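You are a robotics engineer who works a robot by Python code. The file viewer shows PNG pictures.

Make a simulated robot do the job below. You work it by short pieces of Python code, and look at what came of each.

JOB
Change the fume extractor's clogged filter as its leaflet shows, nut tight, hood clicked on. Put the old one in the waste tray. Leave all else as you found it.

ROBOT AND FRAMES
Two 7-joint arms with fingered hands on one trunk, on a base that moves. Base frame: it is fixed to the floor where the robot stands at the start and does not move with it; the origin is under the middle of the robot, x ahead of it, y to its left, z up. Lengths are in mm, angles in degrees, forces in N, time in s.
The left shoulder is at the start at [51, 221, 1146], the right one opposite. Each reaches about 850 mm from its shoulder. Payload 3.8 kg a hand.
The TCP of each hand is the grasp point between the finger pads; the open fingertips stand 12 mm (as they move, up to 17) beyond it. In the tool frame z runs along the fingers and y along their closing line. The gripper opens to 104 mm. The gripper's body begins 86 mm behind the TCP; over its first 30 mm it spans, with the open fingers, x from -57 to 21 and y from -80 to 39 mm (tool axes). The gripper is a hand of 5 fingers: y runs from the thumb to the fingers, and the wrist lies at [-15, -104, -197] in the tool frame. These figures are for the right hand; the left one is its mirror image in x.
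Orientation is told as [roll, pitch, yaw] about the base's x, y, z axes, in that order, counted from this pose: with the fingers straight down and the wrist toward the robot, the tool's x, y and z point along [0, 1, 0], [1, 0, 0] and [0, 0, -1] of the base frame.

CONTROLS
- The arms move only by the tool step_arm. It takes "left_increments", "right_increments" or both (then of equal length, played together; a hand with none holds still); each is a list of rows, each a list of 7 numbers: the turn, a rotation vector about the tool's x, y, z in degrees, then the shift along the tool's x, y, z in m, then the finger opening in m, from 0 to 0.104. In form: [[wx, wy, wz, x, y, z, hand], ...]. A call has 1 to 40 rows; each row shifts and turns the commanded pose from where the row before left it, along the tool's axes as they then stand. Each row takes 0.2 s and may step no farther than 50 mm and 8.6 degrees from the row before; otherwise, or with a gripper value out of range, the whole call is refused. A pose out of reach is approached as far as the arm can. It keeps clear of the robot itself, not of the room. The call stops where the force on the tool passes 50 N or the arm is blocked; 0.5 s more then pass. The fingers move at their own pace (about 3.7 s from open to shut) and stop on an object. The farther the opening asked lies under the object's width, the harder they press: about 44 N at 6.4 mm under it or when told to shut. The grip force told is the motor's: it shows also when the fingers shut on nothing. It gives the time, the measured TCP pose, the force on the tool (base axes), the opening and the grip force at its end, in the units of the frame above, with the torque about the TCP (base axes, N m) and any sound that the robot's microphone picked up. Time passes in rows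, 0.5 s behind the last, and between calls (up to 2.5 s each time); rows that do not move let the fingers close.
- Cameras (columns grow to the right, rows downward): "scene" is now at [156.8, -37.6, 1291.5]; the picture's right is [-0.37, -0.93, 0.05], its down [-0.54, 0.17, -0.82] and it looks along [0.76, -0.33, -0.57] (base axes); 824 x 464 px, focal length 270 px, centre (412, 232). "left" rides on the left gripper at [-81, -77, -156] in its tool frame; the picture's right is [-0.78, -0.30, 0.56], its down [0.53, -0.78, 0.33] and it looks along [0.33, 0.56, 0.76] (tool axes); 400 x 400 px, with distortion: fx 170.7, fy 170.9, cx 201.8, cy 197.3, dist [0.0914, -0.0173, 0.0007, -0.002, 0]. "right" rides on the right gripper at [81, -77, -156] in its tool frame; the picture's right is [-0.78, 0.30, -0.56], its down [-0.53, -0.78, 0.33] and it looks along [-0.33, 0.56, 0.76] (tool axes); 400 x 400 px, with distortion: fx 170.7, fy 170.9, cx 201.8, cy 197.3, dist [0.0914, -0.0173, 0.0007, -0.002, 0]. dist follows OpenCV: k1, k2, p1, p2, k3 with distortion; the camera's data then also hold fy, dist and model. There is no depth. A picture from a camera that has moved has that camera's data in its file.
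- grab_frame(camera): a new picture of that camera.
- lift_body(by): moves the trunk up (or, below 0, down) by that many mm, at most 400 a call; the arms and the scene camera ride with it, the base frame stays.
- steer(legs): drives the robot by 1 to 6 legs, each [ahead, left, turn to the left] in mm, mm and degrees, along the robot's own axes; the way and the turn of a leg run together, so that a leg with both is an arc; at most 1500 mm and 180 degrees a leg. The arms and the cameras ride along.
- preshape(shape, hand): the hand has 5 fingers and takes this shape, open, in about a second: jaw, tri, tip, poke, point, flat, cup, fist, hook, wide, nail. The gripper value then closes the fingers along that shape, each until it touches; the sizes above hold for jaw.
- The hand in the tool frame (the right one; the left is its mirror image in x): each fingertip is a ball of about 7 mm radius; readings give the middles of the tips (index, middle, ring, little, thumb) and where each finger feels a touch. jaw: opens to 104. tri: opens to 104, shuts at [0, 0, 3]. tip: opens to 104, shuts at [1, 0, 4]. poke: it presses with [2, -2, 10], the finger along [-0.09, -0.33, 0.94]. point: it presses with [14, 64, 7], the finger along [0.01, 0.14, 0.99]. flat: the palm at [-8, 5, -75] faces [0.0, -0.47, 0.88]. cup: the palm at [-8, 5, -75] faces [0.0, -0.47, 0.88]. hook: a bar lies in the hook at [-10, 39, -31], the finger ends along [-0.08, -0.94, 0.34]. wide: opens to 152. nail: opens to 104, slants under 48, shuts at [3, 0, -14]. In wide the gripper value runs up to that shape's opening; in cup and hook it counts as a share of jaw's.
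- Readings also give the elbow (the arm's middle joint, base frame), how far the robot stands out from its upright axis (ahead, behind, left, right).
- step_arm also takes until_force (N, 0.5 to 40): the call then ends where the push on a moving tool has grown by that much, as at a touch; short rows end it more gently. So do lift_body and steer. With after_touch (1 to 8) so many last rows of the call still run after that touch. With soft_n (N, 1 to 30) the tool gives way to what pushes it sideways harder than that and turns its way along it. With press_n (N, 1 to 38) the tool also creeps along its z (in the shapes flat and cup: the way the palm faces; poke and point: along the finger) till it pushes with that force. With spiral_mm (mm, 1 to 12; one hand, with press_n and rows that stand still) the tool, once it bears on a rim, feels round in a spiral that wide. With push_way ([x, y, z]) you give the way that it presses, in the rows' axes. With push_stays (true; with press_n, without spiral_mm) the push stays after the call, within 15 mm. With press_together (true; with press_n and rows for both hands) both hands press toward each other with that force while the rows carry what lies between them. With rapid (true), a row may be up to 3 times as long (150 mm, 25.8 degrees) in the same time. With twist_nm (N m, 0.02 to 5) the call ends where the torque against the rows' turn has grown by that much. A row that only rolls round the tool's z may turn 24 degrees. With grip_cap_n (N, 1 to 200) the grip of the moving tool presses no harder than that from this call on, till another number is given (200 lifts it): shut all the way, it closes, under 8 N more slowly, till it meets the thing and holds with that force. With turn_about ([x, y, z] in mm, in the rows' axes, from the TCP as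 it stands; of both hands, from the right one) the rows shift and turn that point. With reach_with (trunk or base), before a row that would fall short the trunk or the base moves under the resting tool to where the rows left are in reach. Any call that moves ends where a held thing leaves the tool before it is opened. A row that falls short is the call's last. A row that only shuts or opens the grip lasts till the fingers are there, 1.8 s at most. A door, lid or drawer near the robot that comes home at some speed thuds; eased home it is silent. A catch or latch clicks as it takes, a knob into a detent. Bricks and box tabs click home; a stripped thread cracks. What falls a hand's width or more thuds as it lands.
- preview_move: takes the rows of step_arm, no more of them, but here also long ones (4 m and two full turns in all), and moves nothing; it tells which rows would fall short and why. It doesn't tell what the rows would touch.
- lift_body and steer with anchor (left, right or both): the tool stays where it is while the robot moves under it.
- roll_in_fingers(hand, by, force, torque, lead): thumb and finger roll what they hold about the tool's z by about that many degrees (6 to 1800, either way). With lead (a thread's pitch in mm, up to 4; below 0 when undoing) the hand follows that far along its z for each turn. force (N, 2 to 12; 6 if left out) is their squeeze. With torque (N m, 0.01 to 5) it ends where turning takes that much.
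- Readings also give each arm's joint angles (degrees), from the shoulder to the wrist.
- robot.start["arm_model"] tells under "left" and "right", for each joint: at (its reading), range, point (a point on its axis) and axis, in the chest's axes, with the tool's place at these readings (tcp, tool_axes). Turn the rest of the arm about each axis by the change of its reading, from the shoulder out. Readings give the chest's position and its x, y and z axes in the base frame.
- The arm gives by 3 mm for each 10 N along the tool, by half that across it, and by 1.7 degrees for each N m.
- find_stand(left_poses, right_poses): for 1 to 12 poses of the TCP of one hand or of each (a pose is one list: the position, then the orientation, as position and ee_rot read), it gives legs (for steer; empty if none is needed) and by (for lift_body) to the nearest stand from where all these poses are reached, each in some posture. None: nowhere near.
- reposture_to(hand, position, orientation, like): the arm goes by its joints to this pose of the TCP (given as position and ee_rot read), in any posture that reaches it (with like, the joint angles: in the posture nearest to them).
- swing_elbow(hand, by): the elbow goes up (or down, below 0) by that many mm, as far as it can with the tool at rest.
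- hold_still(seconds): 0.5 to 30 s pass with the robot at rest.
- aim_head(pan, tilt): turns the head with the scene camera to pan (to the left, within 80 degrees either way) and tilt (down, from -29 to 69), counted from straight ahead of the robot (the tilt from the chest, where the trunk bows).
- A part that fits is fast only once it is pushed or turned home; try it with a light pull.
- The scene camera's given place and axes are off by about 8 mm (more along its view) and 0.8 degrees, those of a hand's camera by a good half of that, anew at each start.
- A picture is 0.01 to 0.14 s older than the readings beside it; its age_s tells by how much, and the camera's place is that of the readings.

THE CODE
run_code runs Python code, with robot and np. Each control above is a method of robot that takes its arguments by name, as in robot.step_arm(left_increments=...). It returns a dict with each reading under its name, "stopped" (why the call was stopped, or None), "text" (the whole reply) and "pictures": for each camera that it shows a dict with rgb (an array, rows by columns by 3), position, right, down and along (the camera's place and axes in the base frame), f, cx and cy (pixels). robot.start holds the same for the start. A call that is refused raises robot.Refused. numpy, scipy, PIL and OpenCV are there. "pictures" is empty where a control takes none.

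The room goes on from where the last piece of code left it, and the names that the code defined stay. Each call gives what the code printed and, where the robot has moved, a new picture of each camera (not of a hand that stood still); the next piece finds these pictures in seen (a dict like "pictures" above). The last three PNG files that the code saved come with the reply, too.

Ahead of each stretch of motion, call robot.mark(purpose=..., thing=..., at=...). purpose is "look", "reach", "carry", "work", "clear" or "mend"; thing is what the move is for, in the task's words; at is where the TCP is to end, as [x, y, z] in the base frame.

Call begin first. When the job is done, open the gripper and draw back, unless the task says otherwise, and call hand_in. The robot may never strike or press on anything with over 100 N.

Request:
begin()

```text
The code runs in /workdir/runs/start0.
t: 0.0
left_position: [596.0, 16.4, 1121.1]
left_ee_rot: [-0.1, 0.0, 0.0]
left_wrist_force: [0.1, -0.7, 0.9]
left_wrist_torque: [-0.04, -0.03, 0.0]
left_grip_width: 103.6
left_grasp_force: 0.0
left_shape: jaw
left_fingertips: [[-6.6, 58.3, 3.8], [10.8, 59.1, 3.8], [27.9, 60.0, 0.4], [43.5, 56.3, -19.2], [-0.1, -59.0, 2.3]]
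left_joint angles: [79.5, -2.7, -29.5, 81.4, 15.3, -112.4, 32.2]
left_elbow: [335.4, 192.9, 1075.2]
right_position: [418.8, -376.2, 1115.5]
right_ee_rot: [0.0, -0.1, 0.0]
right_wrist_force: [-0.3, -0.3, 0.2]
right_wrist_torque: [0.01, 0.01, 0.01]
right_grip_width: 103.6
right_grasp_force: 0.0
right_shape: jaw
right_fingertips: [[6.0, 57.6, 3.2], [-11.3, 58.5, 4.0], [-28.5, 59.3, 0.1], [-43.6, 58.1, -18.9], [-0.6, -58.5, 1.8]]
right_joint angles: [48.7, 109.5, -17.7, 121.6, 100.2, -68.3, 26.0]
right_elbow: [13.4, -498.8, 1235.1]
trunk travel left (down, up): [-224.0, 233.0]
robot x, y, heading: [-1.3, -3.2, 0.1]
stands out: [672.0, 316.0, 294.0, 573.0]
chest position: [13.1, 0.1, 1150.2]
chest axes: [[0.9898, 0.0, -0.1426], [0.0, 1.0, 0.0001], [0.1426, -0.0001, 0.9898]]
head pan, tilt: [-21.8, 26.9]
at 0 s; pictures: scene, right, left
```

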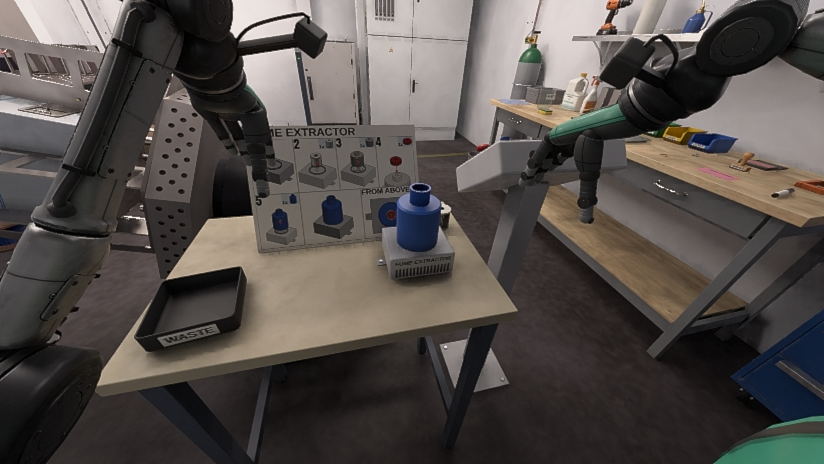

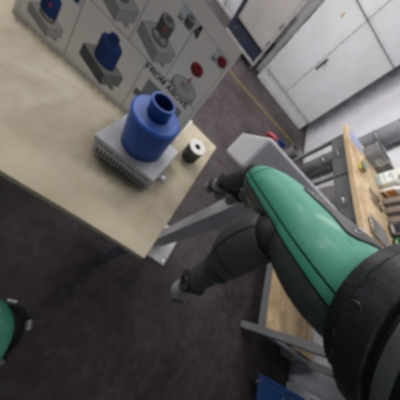

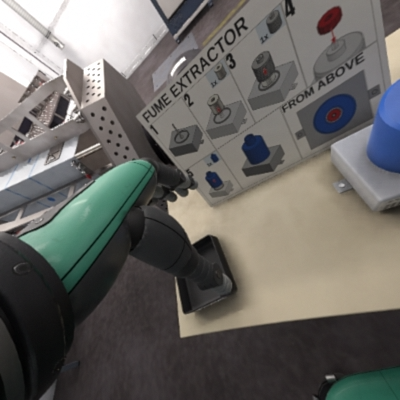

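```python
from PIL import Image
import cv2, os
print(os.getcwd(), os.listdir('.'))
print(robot.start.keys())
P0=robot.start['pictures']
for k,v in P0.items():
    print(k,{a:(b if a!='rgb' else b.shape) for a,b in v.items()})
def crop(p,box,s,name):
    im=Image.fromarray(p['rgb']).crop(box)
    im=im.resize((int(im.width*s),int(im.height*s)),Image.LANCZOS); im.save(name)
crop(P0['scene'],(230,110,480,300),5,'a.png')
crop(P0['left'],(130,0,400,230),5,'b.png')
crop(P0['right'],(0,0,260,210),5,'c.png')
print(robot.start['arm_model'])
```

```text
/workdir/runs/start0 ['now.json', '.link', '.new', '.mark', '.shown', 'printed.txt', 'pics']
dict_keys(['stopped', 'text', 't', 'left_position', 'left_ee_rot', 'left_wrist_force', 'left_wrist_torque', 'left_grip_width', 'left_grasp_force', 'left_shape', 'left_fingertips', 'left_joint angles', 'left_elbow', 'right_position', 'right_ee_rot', 'right_wrist_force', 'right_wrist_torque', 'right_grip_width', 'right_grasp_force', 'right_shape', 'right_fingertips', 'right_joint angles', 'right_elbow', 'trunk travel left (down, up)', 'robot x, y, heading', 'stands out', 'chest position', 'chest axes', 'head pan, tilt', 'pictures', 'arm_model'])
scene {'position': array([ 156.8,  -37.6, 1291.5]), 'right': array([-0.3673, -0.9286,  0.0528]), 'down': array([-0.5426,  0.1678, -0.8231]), 'along': array([ 0.7555, -0.3309, -0.5655]), 'f': 270.5, 'cx': 412.0, 'cy': 232.0, 'age_s': 0.037, 'rgb': (464, 824, 3)}
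right {'position': array([ 341.4, -295.5, 1270.4]), 'right': array([ 0.297 , -0.7759,  0.5565]), 'down': array([-0.7771, -0.5351, -0.3313]), 'along': array([ 0.5548, -0.334 , -0.7619]), 'f': 170.7, 'cx': 201.8, 'cy': 197.3, 'fy': 170.9, 'dist': array([ 0.0914, -0.0173,  0.0007, -0.002 ,  0.    ]), 'model': 'radial', 'age_s': 0.037, 'rgb': (400, 400, 3)}
left {'position': array([ 518.8,  -63.8, 1276.4]), 'right': array([-0.2953, -0.7755, -0.558 ]), 'down': array([-0.7782,  0.534 , -0.3305]), 'along': array([ 0.5543,  0.3366, -0.7612]), 'f': 170.7, 'cx': 201.8, 'cy': 197.3, 'fy': 170.9, 'dist': array([ 0.0914, -0.0173,  0.0007, -0.002 ,  0.    ]), 'model': 'radial', 'age_s': 0.037, 'rgb': (400, 400, 3)}
{'left': {'at': [79.52, -2.67, -29.47, 81.41, 15.26, -112.41, 32.23], 'range': [[-66.0, 170.0], [-23.0, 147.0], [-147.0, 147.0], [2.0, 144.0], [-164.0, 164.0], [-115.0, 115.0], [-172.0, 172.0]], 'point': [[39.7, 152.2, 0.2], [39.7, 221.2, 0.2], [125.8, 217.1, -15.7], [330.6, 193.1, -27.3], [388.2, 142.2, 50.0], [450.8, 32.2, 233.7], [489.8, 32.3, 194.9]], 'axis': [[0.0, -1.0, 0.0001], [0.1817, 0.0001, 0.9834], [-0.9823, 0.0466, 0.1814], [-0.1293, -0.8697, -0.4764], [-0.2808, 0.4928, -0.8236], [-0.375, -0.8462, -0.3785], [-0.7097, -0.0006, 0.7045]], 'slides': [False, False, False, False, False, False, False], 'tcp': [582.3, 17.4, 53.4], 'tool_axes': [[-0.0008, 1.0, 0.0], [0.9898, 0.0008, 0.1428], [0.1428, 0.0002, -0.9898]]}, 'right': {'at': [48.7, 109.53, -17.72, 121.6, 100.2, -68.35, 26.02], 'range': [[-66.0, 170.0], [-23.0, 147.0], [-147.0, 147.0], [2.0, 144.0], [-164.0, 164.0], [-115.0, 115.0], [-172.0, 172.0]], 'point': [[39.7, -151.9, 0.2], [39.7, -221.0, 0.3], [17.7, -303.5, 19.6], [-8.7, -499.2, 80.3], [87.3, -481.8, 128.9], [277.0, -390.9, 203.1], [316.1, -390.9, 164.4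]], 'axis': [[0.0, -1.0, 0.0001], [-0.6599, -0.0001, -0.7514], [-0.2512, -0.9425, 0.2207], [-0.4737, 0.3185, 0.8211], [0.8506, 0.4072, 0.3327], [0.3087, -0.8989, 0.311], [0.7095, -0.0001, -0.7047]], 'slides': [False, False, False, False, False, False, False], 'tcp': [408.5, -376.0, 22.8], 'tool_axes': [[0.0004, 1.0, 0.0003], [0.9898, -0.0005, 0.1426], [0.1426, 0.0002, -0.9898]]}}
at 0 s; pictures: a.png, b.png, c.png
```

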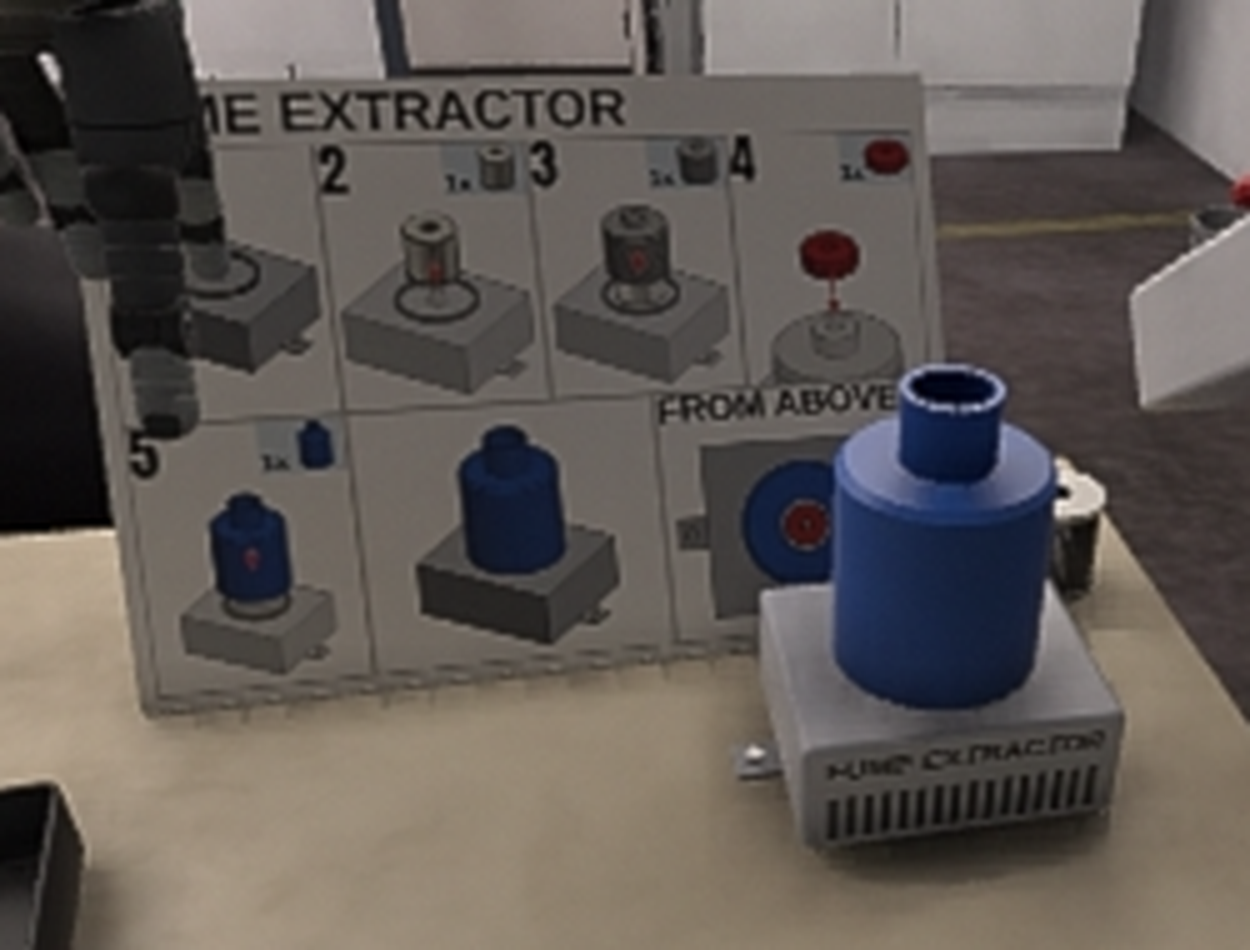

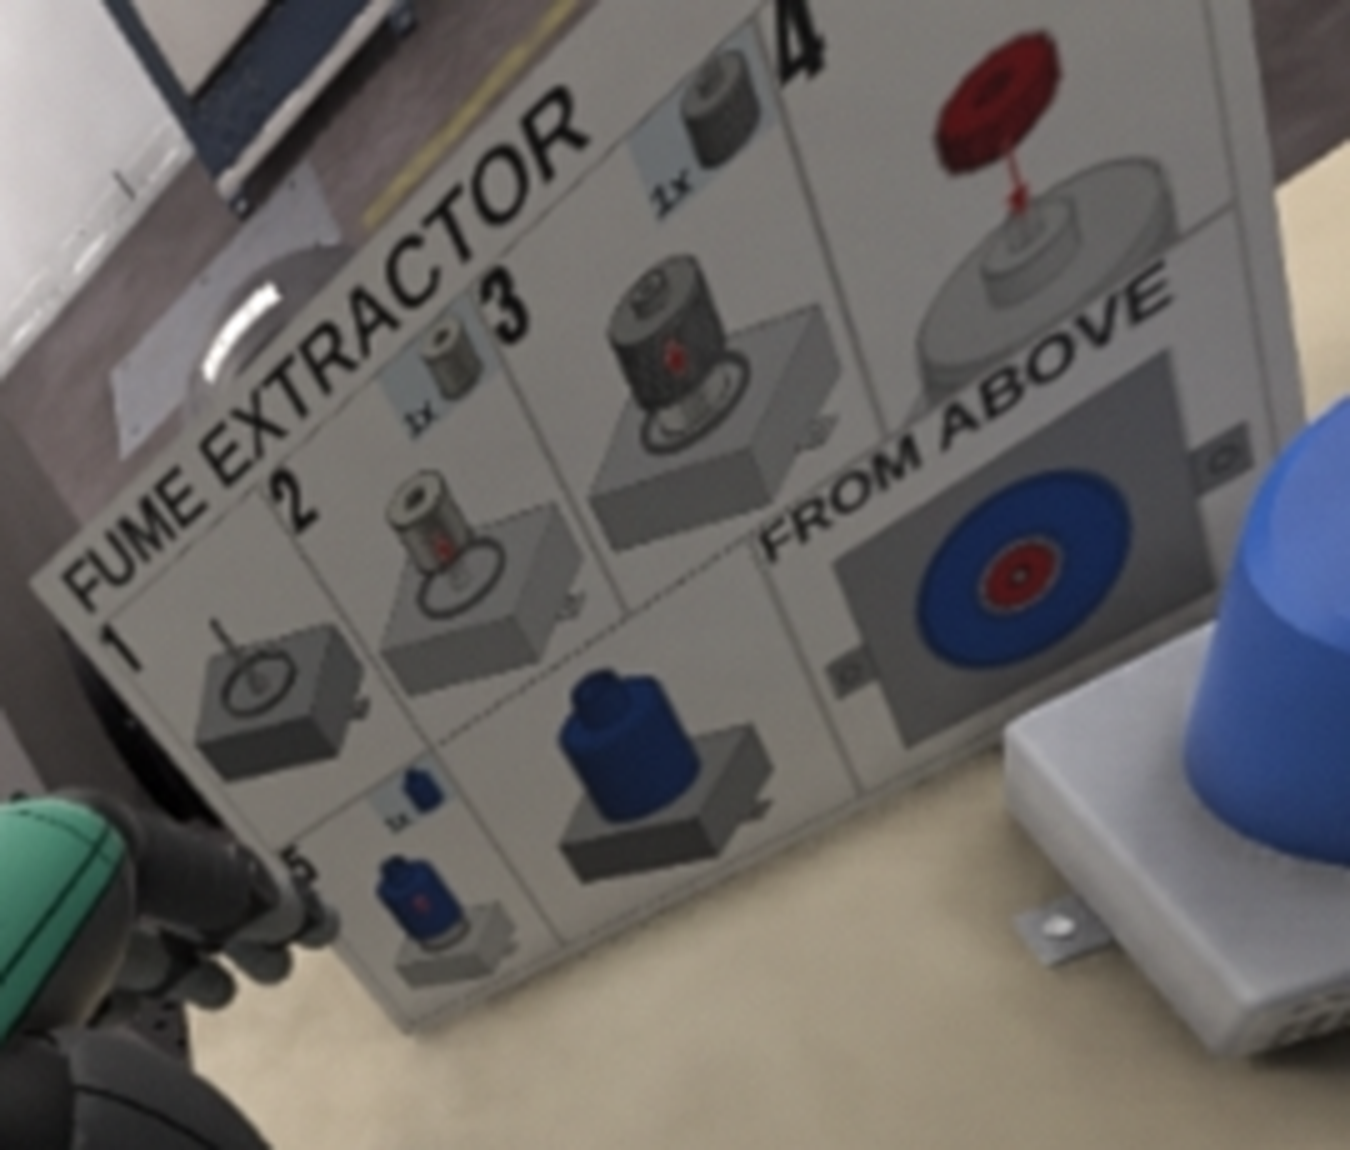

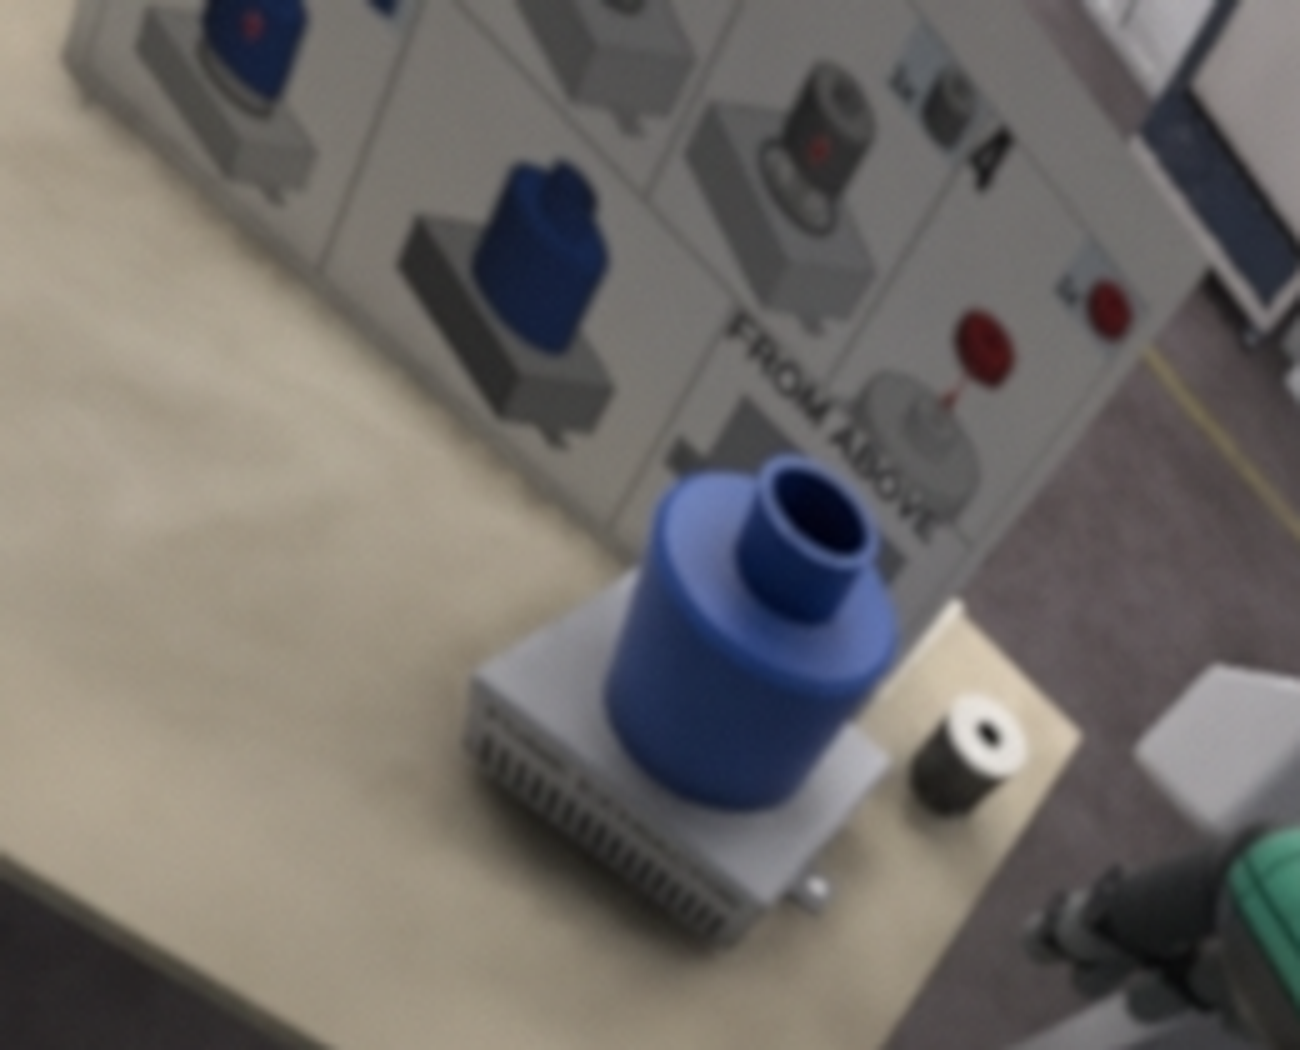

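```python
from scipy.spatial.transform import Rotation as Rot
from scipy.optimize import least_squares
from PIL import ImageDraw
def Kd(p):
    K=np.array([[p['f'],0,p['cx']],[0,p.get('fy',p['f']),p['cy']],[0,0,1.]])
    return K,np.array(p.get('dist',np.zeros(5)),float)
def Rc(p):
    M=np.array([p['right'],p['down'],p['along']],float).T
    U,_,V=np.linalg.svd(M); return U@V
def ray(p,uv):
    K,d=Kd(p)
    x=cv2.undistortPointsIter(np.array([[uv]],float),K,d,None,None,(3,100,1e-9))[0,0]
    v=Rc(p)@np.array([x[0],x[1],1]); return np.array(p['position'],float),v/np.linalg.norm(v)
def proj(p,X):
    K,d=Kd(p); X=np.atleast_2d(np.array(X,float))
    Y=(X-p['position'])@Rc(p)
    return cv2.projectPoints(Y,np.zeros(3),np.zeros(3),K,d)[0][:,0]
def onz(p,uv,z):
    o,v=ray(p,uv); return o+v*(z-o[2])/v[2]
def tri(obs):
    A=np.zeros((3,3));b=np.zeros(3)
    rs=[ray(p,uv) for p,uv in obs]
    for o,v in rs:
        M=np.eye(3)-np.outer(v,v);A+=M;b+=M@o
    X=np.linalg.solve(A,b)
    return X.round(1),[round(float(np.linalg.norm(np.cross(X-o,v))),1) for o,v in rs]
def gcrop(p,box,s,name,step=10,pts=None,curves=None,gain=1.0,gamma=1.0,grid=True):
    a=p['rgb'].astype(float)/255
    a=np.clip((a**gamma)*gain,0,1)
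    im=Image.fromarray((a*255).astype(np.uint8)).crop(box)
    im=im.resize((int(im.width*s),int(im.height*s)),Image.BICUBIC)
    d=ImageDraw.Draw(im,'RGBA')
    T=lambda u,v:((u-box[0]+.5)*s,(v-box[1]+.5)*s)
    for u in range(-(-box[0]//step)*step,box[2],step):
        x=T(u,0)[0]; d.line([(x,0),(x,im.height if grid else 8)],fill=(0,255,0,60 if grid else 255)); d.text((x+2,2),str(u),fill=(255,255,0,255))
    for v in range(-(-box[1]//step)*step,box[3],step):
        y=T(0,v)[1]; d.line([(0,y),(im.width if grid else 8,y)],fill=(0,255,0,60 if grid else 255)); d.text((2,y+2),str(v),fill=(255,255,0,255))
    if pts is not None:
        for u,v in pts:
            x,y=T(u,v); d.ellipse([x-2,y-2,x+2,y+2],fill=(255,0,0,255))
    if curves is not None:
        for c in curves:
            d.line([T(u,v) for u,v in proj(p,c)],fill=(255,0,255,220),width=1)
    im.save(name)
gcrop(P0['scene'],(370,175,470,290),10,'a.png')
gcrop(P0['right'],(85,80,225,200),9,'b.png')
gcrop(P0['left'],(310,70,400,220),8,'c.png')
```

```text
at 0 s; pictures: a.png, b.png, c.png
```

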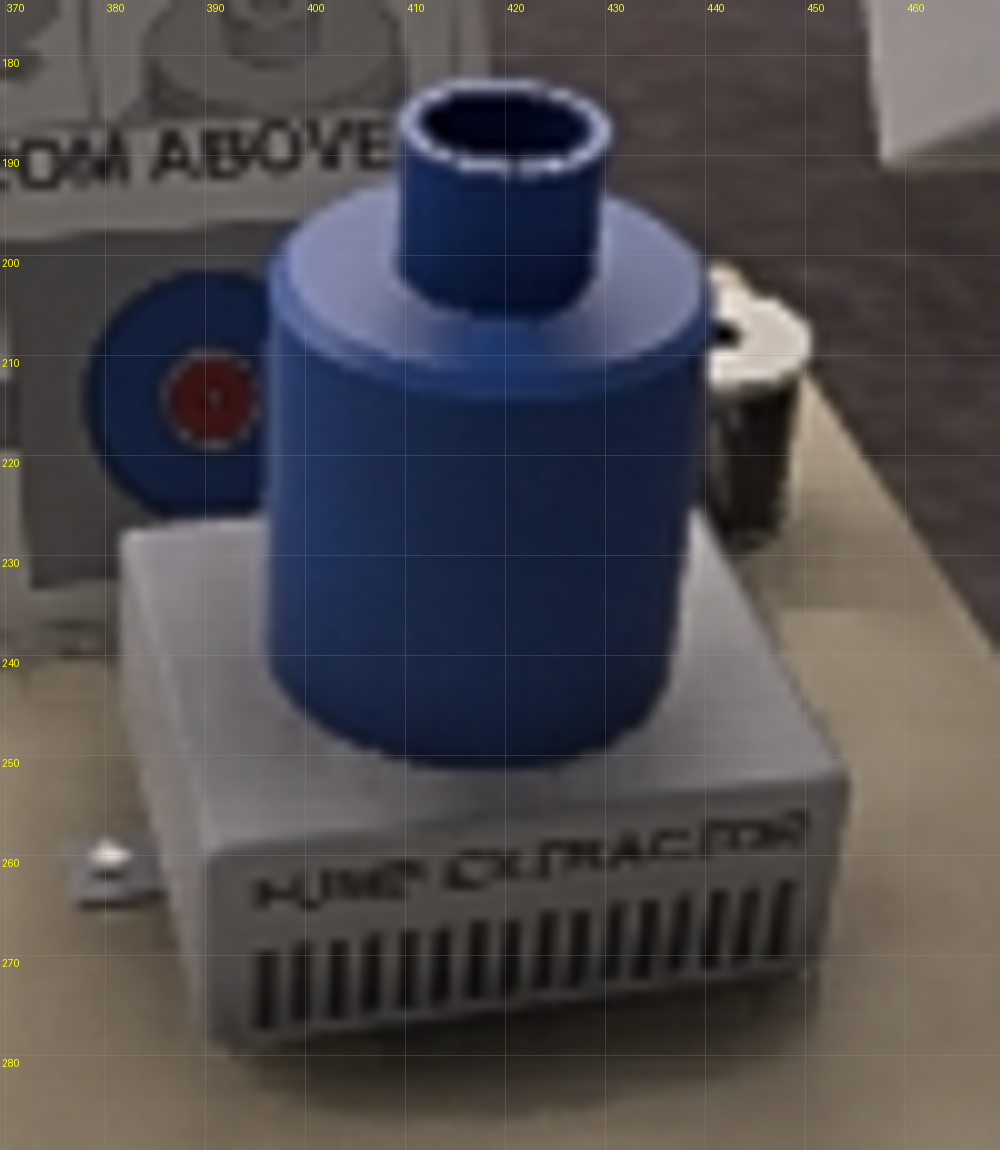

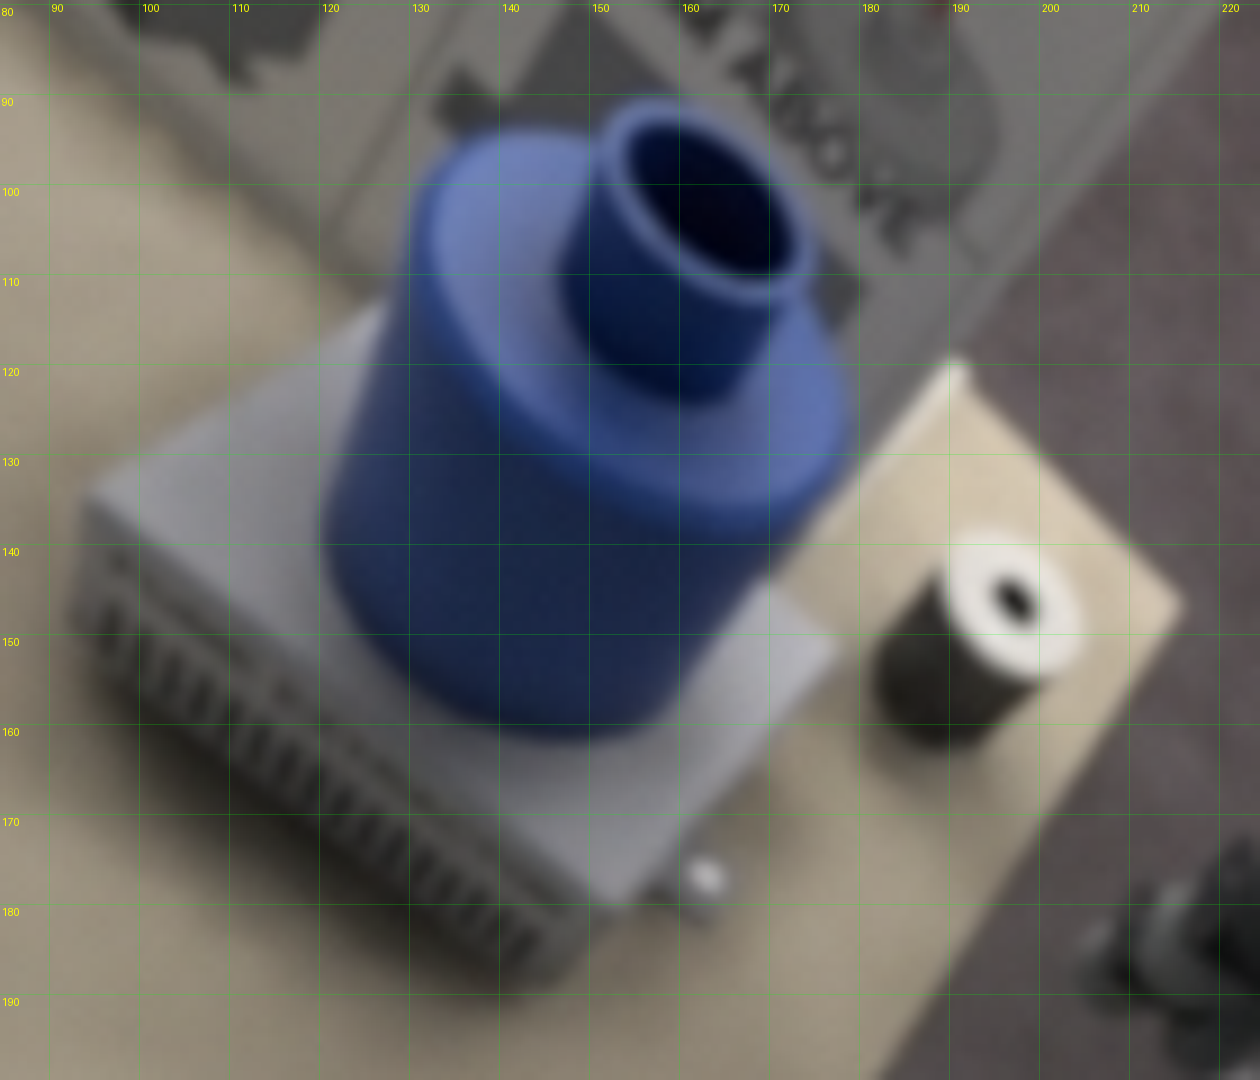

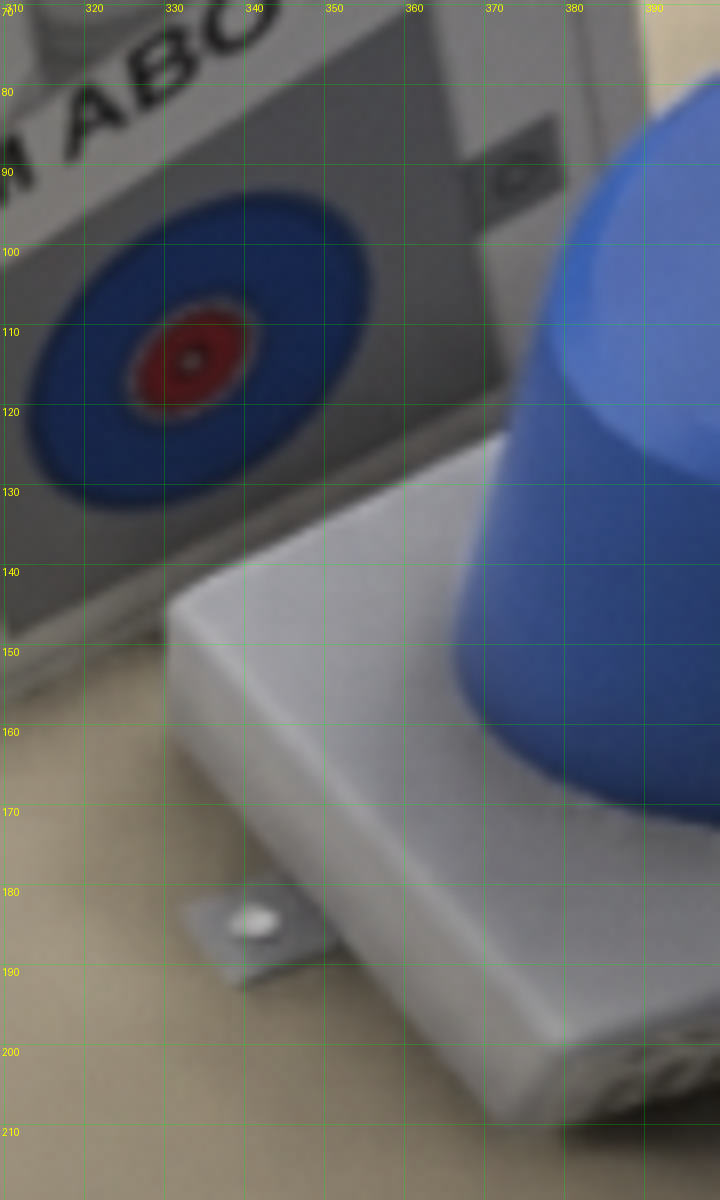

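```python
S,Rr,L=P0['scene'],P0['right'],P0['left']
F={'neck':[(S,(420,187.3)),(Rr,(163.2,101.7))],
'boxFL':[(S,(390.3,259.8)),(Rr,(94,134.5)),(L,(379.5,200))],
'boxFR':[(S,(454,251.5)),(Rr,(153,181))],
'boxBL':[(S,(381.7,228)),(L,(330.5,145))],
'boxBR':[(S,(438.5,224.5)),(Rr,(178,151.5))],
'screwL':[(S,(380.3,260)),(L,(341.2,184.6))],
'newtop':[(S,(441.3,208)),(Rr,(197.2,146.4))],
'tabBR':[(S,(442,200.7)),(Rr,(216.3,146.7))],
'tabFR':[(S,(517.5,310.5)),(Rr,(145,257))],
'tabFL':[(S,(96,387)),(L,(181,336))],
'leafdot':[(S,(390.7,214.4)),(L,(333.4,114.7))],
}
for k,o in F.items(): print(k,tri(o))
gcrop(S,(80,190,300,400),6,'a.png')
gcrop(S,(380,110,640,340),5,'b.png')
gcrop(L,(150,170,300,350),7,'c.png')
```

```text
neck (array([ 627.7, -255.7, 1049.8]), [0.2, 0.2])
boxFL (array([ 586.7, -177.8,  906.2]), [0.8, 4.7, 4.7])
boxFR (array([ 559.9, -320.9,  914.2]), [0.2, 0.2])
boxBL (array([ 719.2, -197.8,  900.6]), [0.2, 0.2])
boxBR (array([ 677.8, -336.9,  914.7]), [4.0, 4.0])
screwL (array([ 656.8, -175.7,  849.1]), [0.1, 0.1])
newtop (array([ 736.1, -375.1,  923.8]), [1.4, 1.4])
tabBR (array([ 873.1, -455. ,  864. ]), [0.2, 0.2])
tabFR (array([ 417.1, -403. ,  845.7]), [2.0, 2.0])
tabFL (array([512.9, 310.9, 846. ]), [3.0, 3.0])
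leafdot (array([ 774.1, -239.3,  902.6]), [0.7, 0.7])
at 0 s; pictures: a.png, b.png, c.png
```

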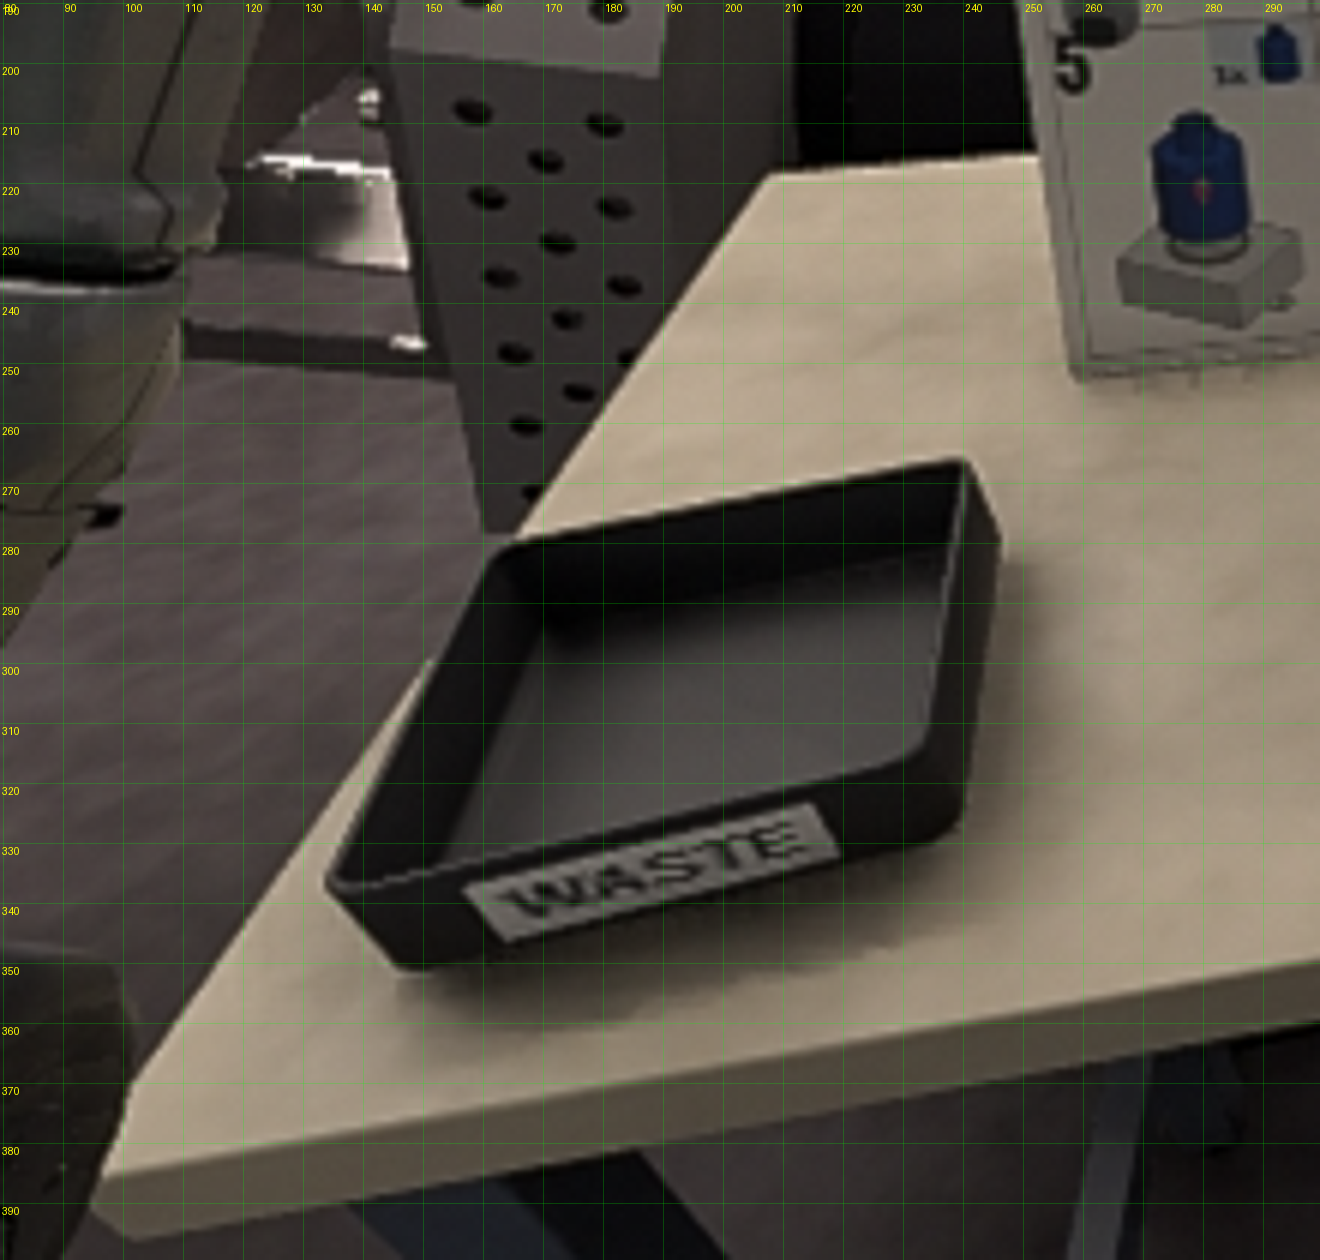

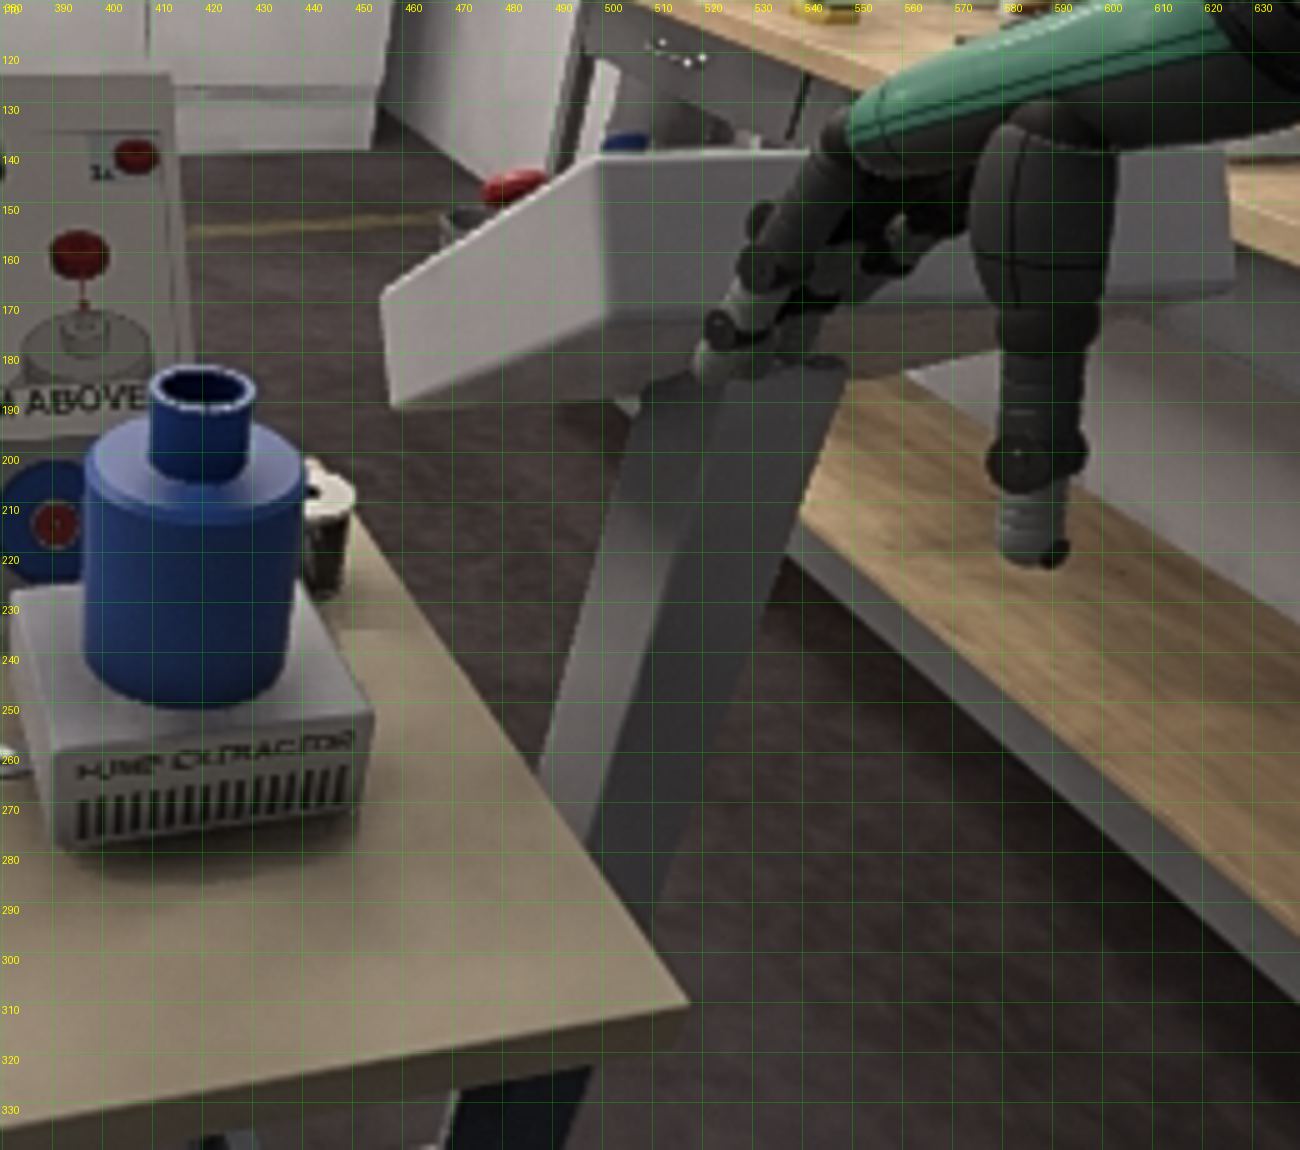

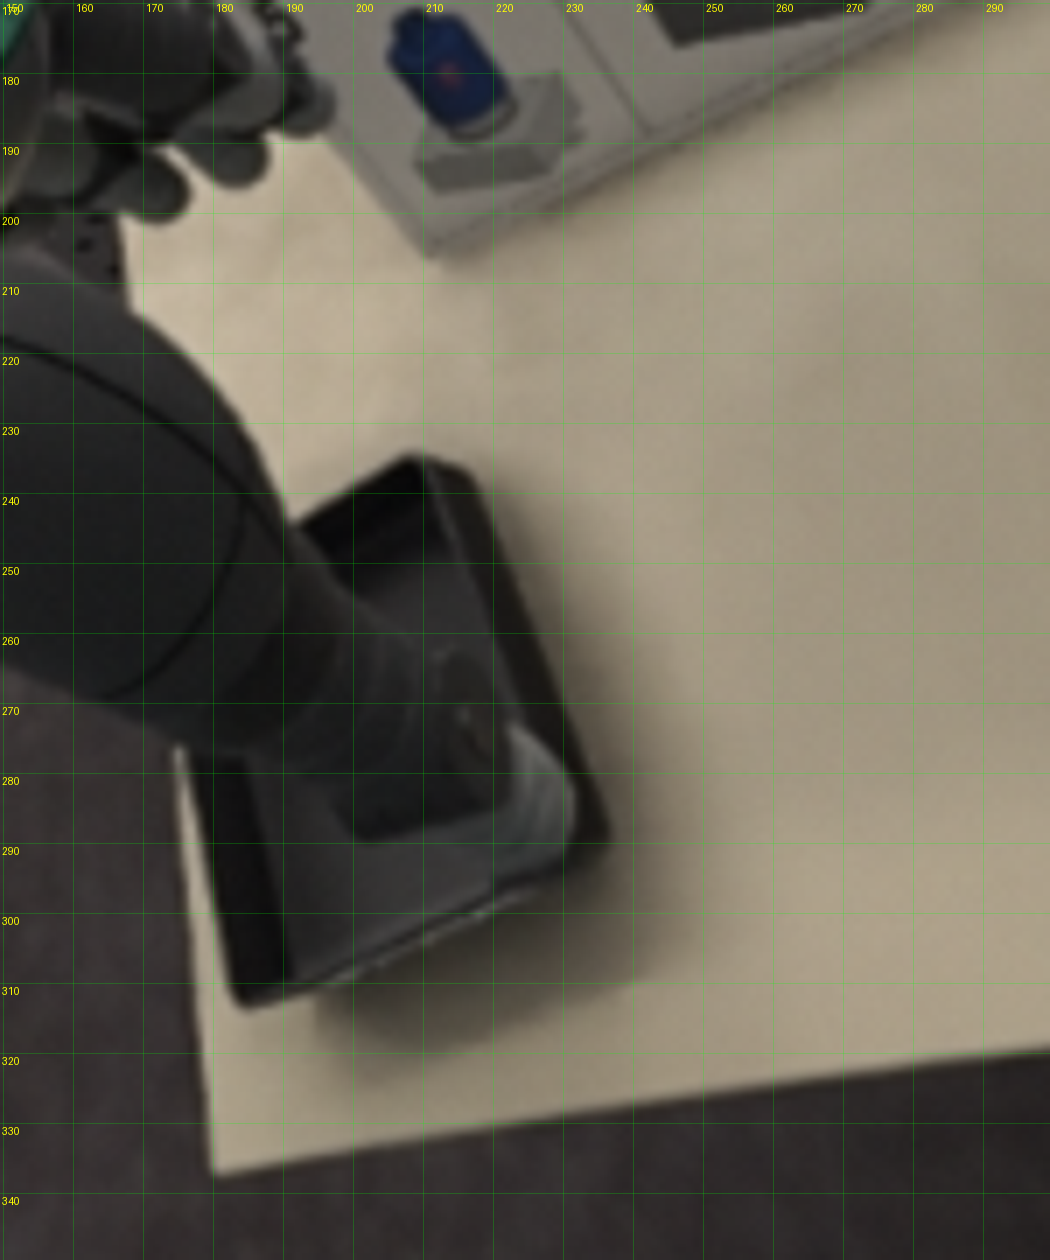

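```python
R0=np.array([[0,1,0],[1,0,0],[0,0,-1.]]).T
def Rtool(rpy): return Rot.from_euler('xyz',rpy,degrees=True).as_matrix()@R0
def pose(r,h): return np.array(r[h+'_position'],float),Rtool(r[h+'_ee_rot'])
def tips(r,h):
    p,R=pose(r,h); return p+np.array(r[h+'_fingertips'])@R.T
def ballc(p,X,rad):
    v=X-p['position']; v/=np.linalg.norm(v); a=np.cross(v,[0,0,1.]); a/=np.linalg.norm(a); b=np.cross(v,a)
    t=np.linspace(0,2*np.pi,40); return X+rad*(np.outer(np.cos(t),a)+np.outer(np.sin(t),b))
def circ(x,y,z,r,n=60):
    t=np.linspace(0,2*np.pi,n); return np.c_[x+r*np.cos(t),y+r*np.sin(t),np.full(n,z)]
st=robot.start
gcrop(S,(500,130,620,240),9,'a.png',curves=[ballc(S,X,7) for X in tips(st,'right')],gamma=.7,grid=False)
gcrop(Rr,(155,160,265,310),8,'b.png',curves=[ballc(Rr,X,7) for X in tips(st,'right')],gamma=.7,grid=False)
gcrop(L,(140,160,250,310),8,'c.png',curves=[ballc(L,X,7) for X in tips(st,'left')],gamma=.7,grid=False)
print([m for m in dir(robot) if not m.startswith('_')])
```

```text
['Refused', 'start']
at 0 s; pictures: a.png, b.png, c.png
```

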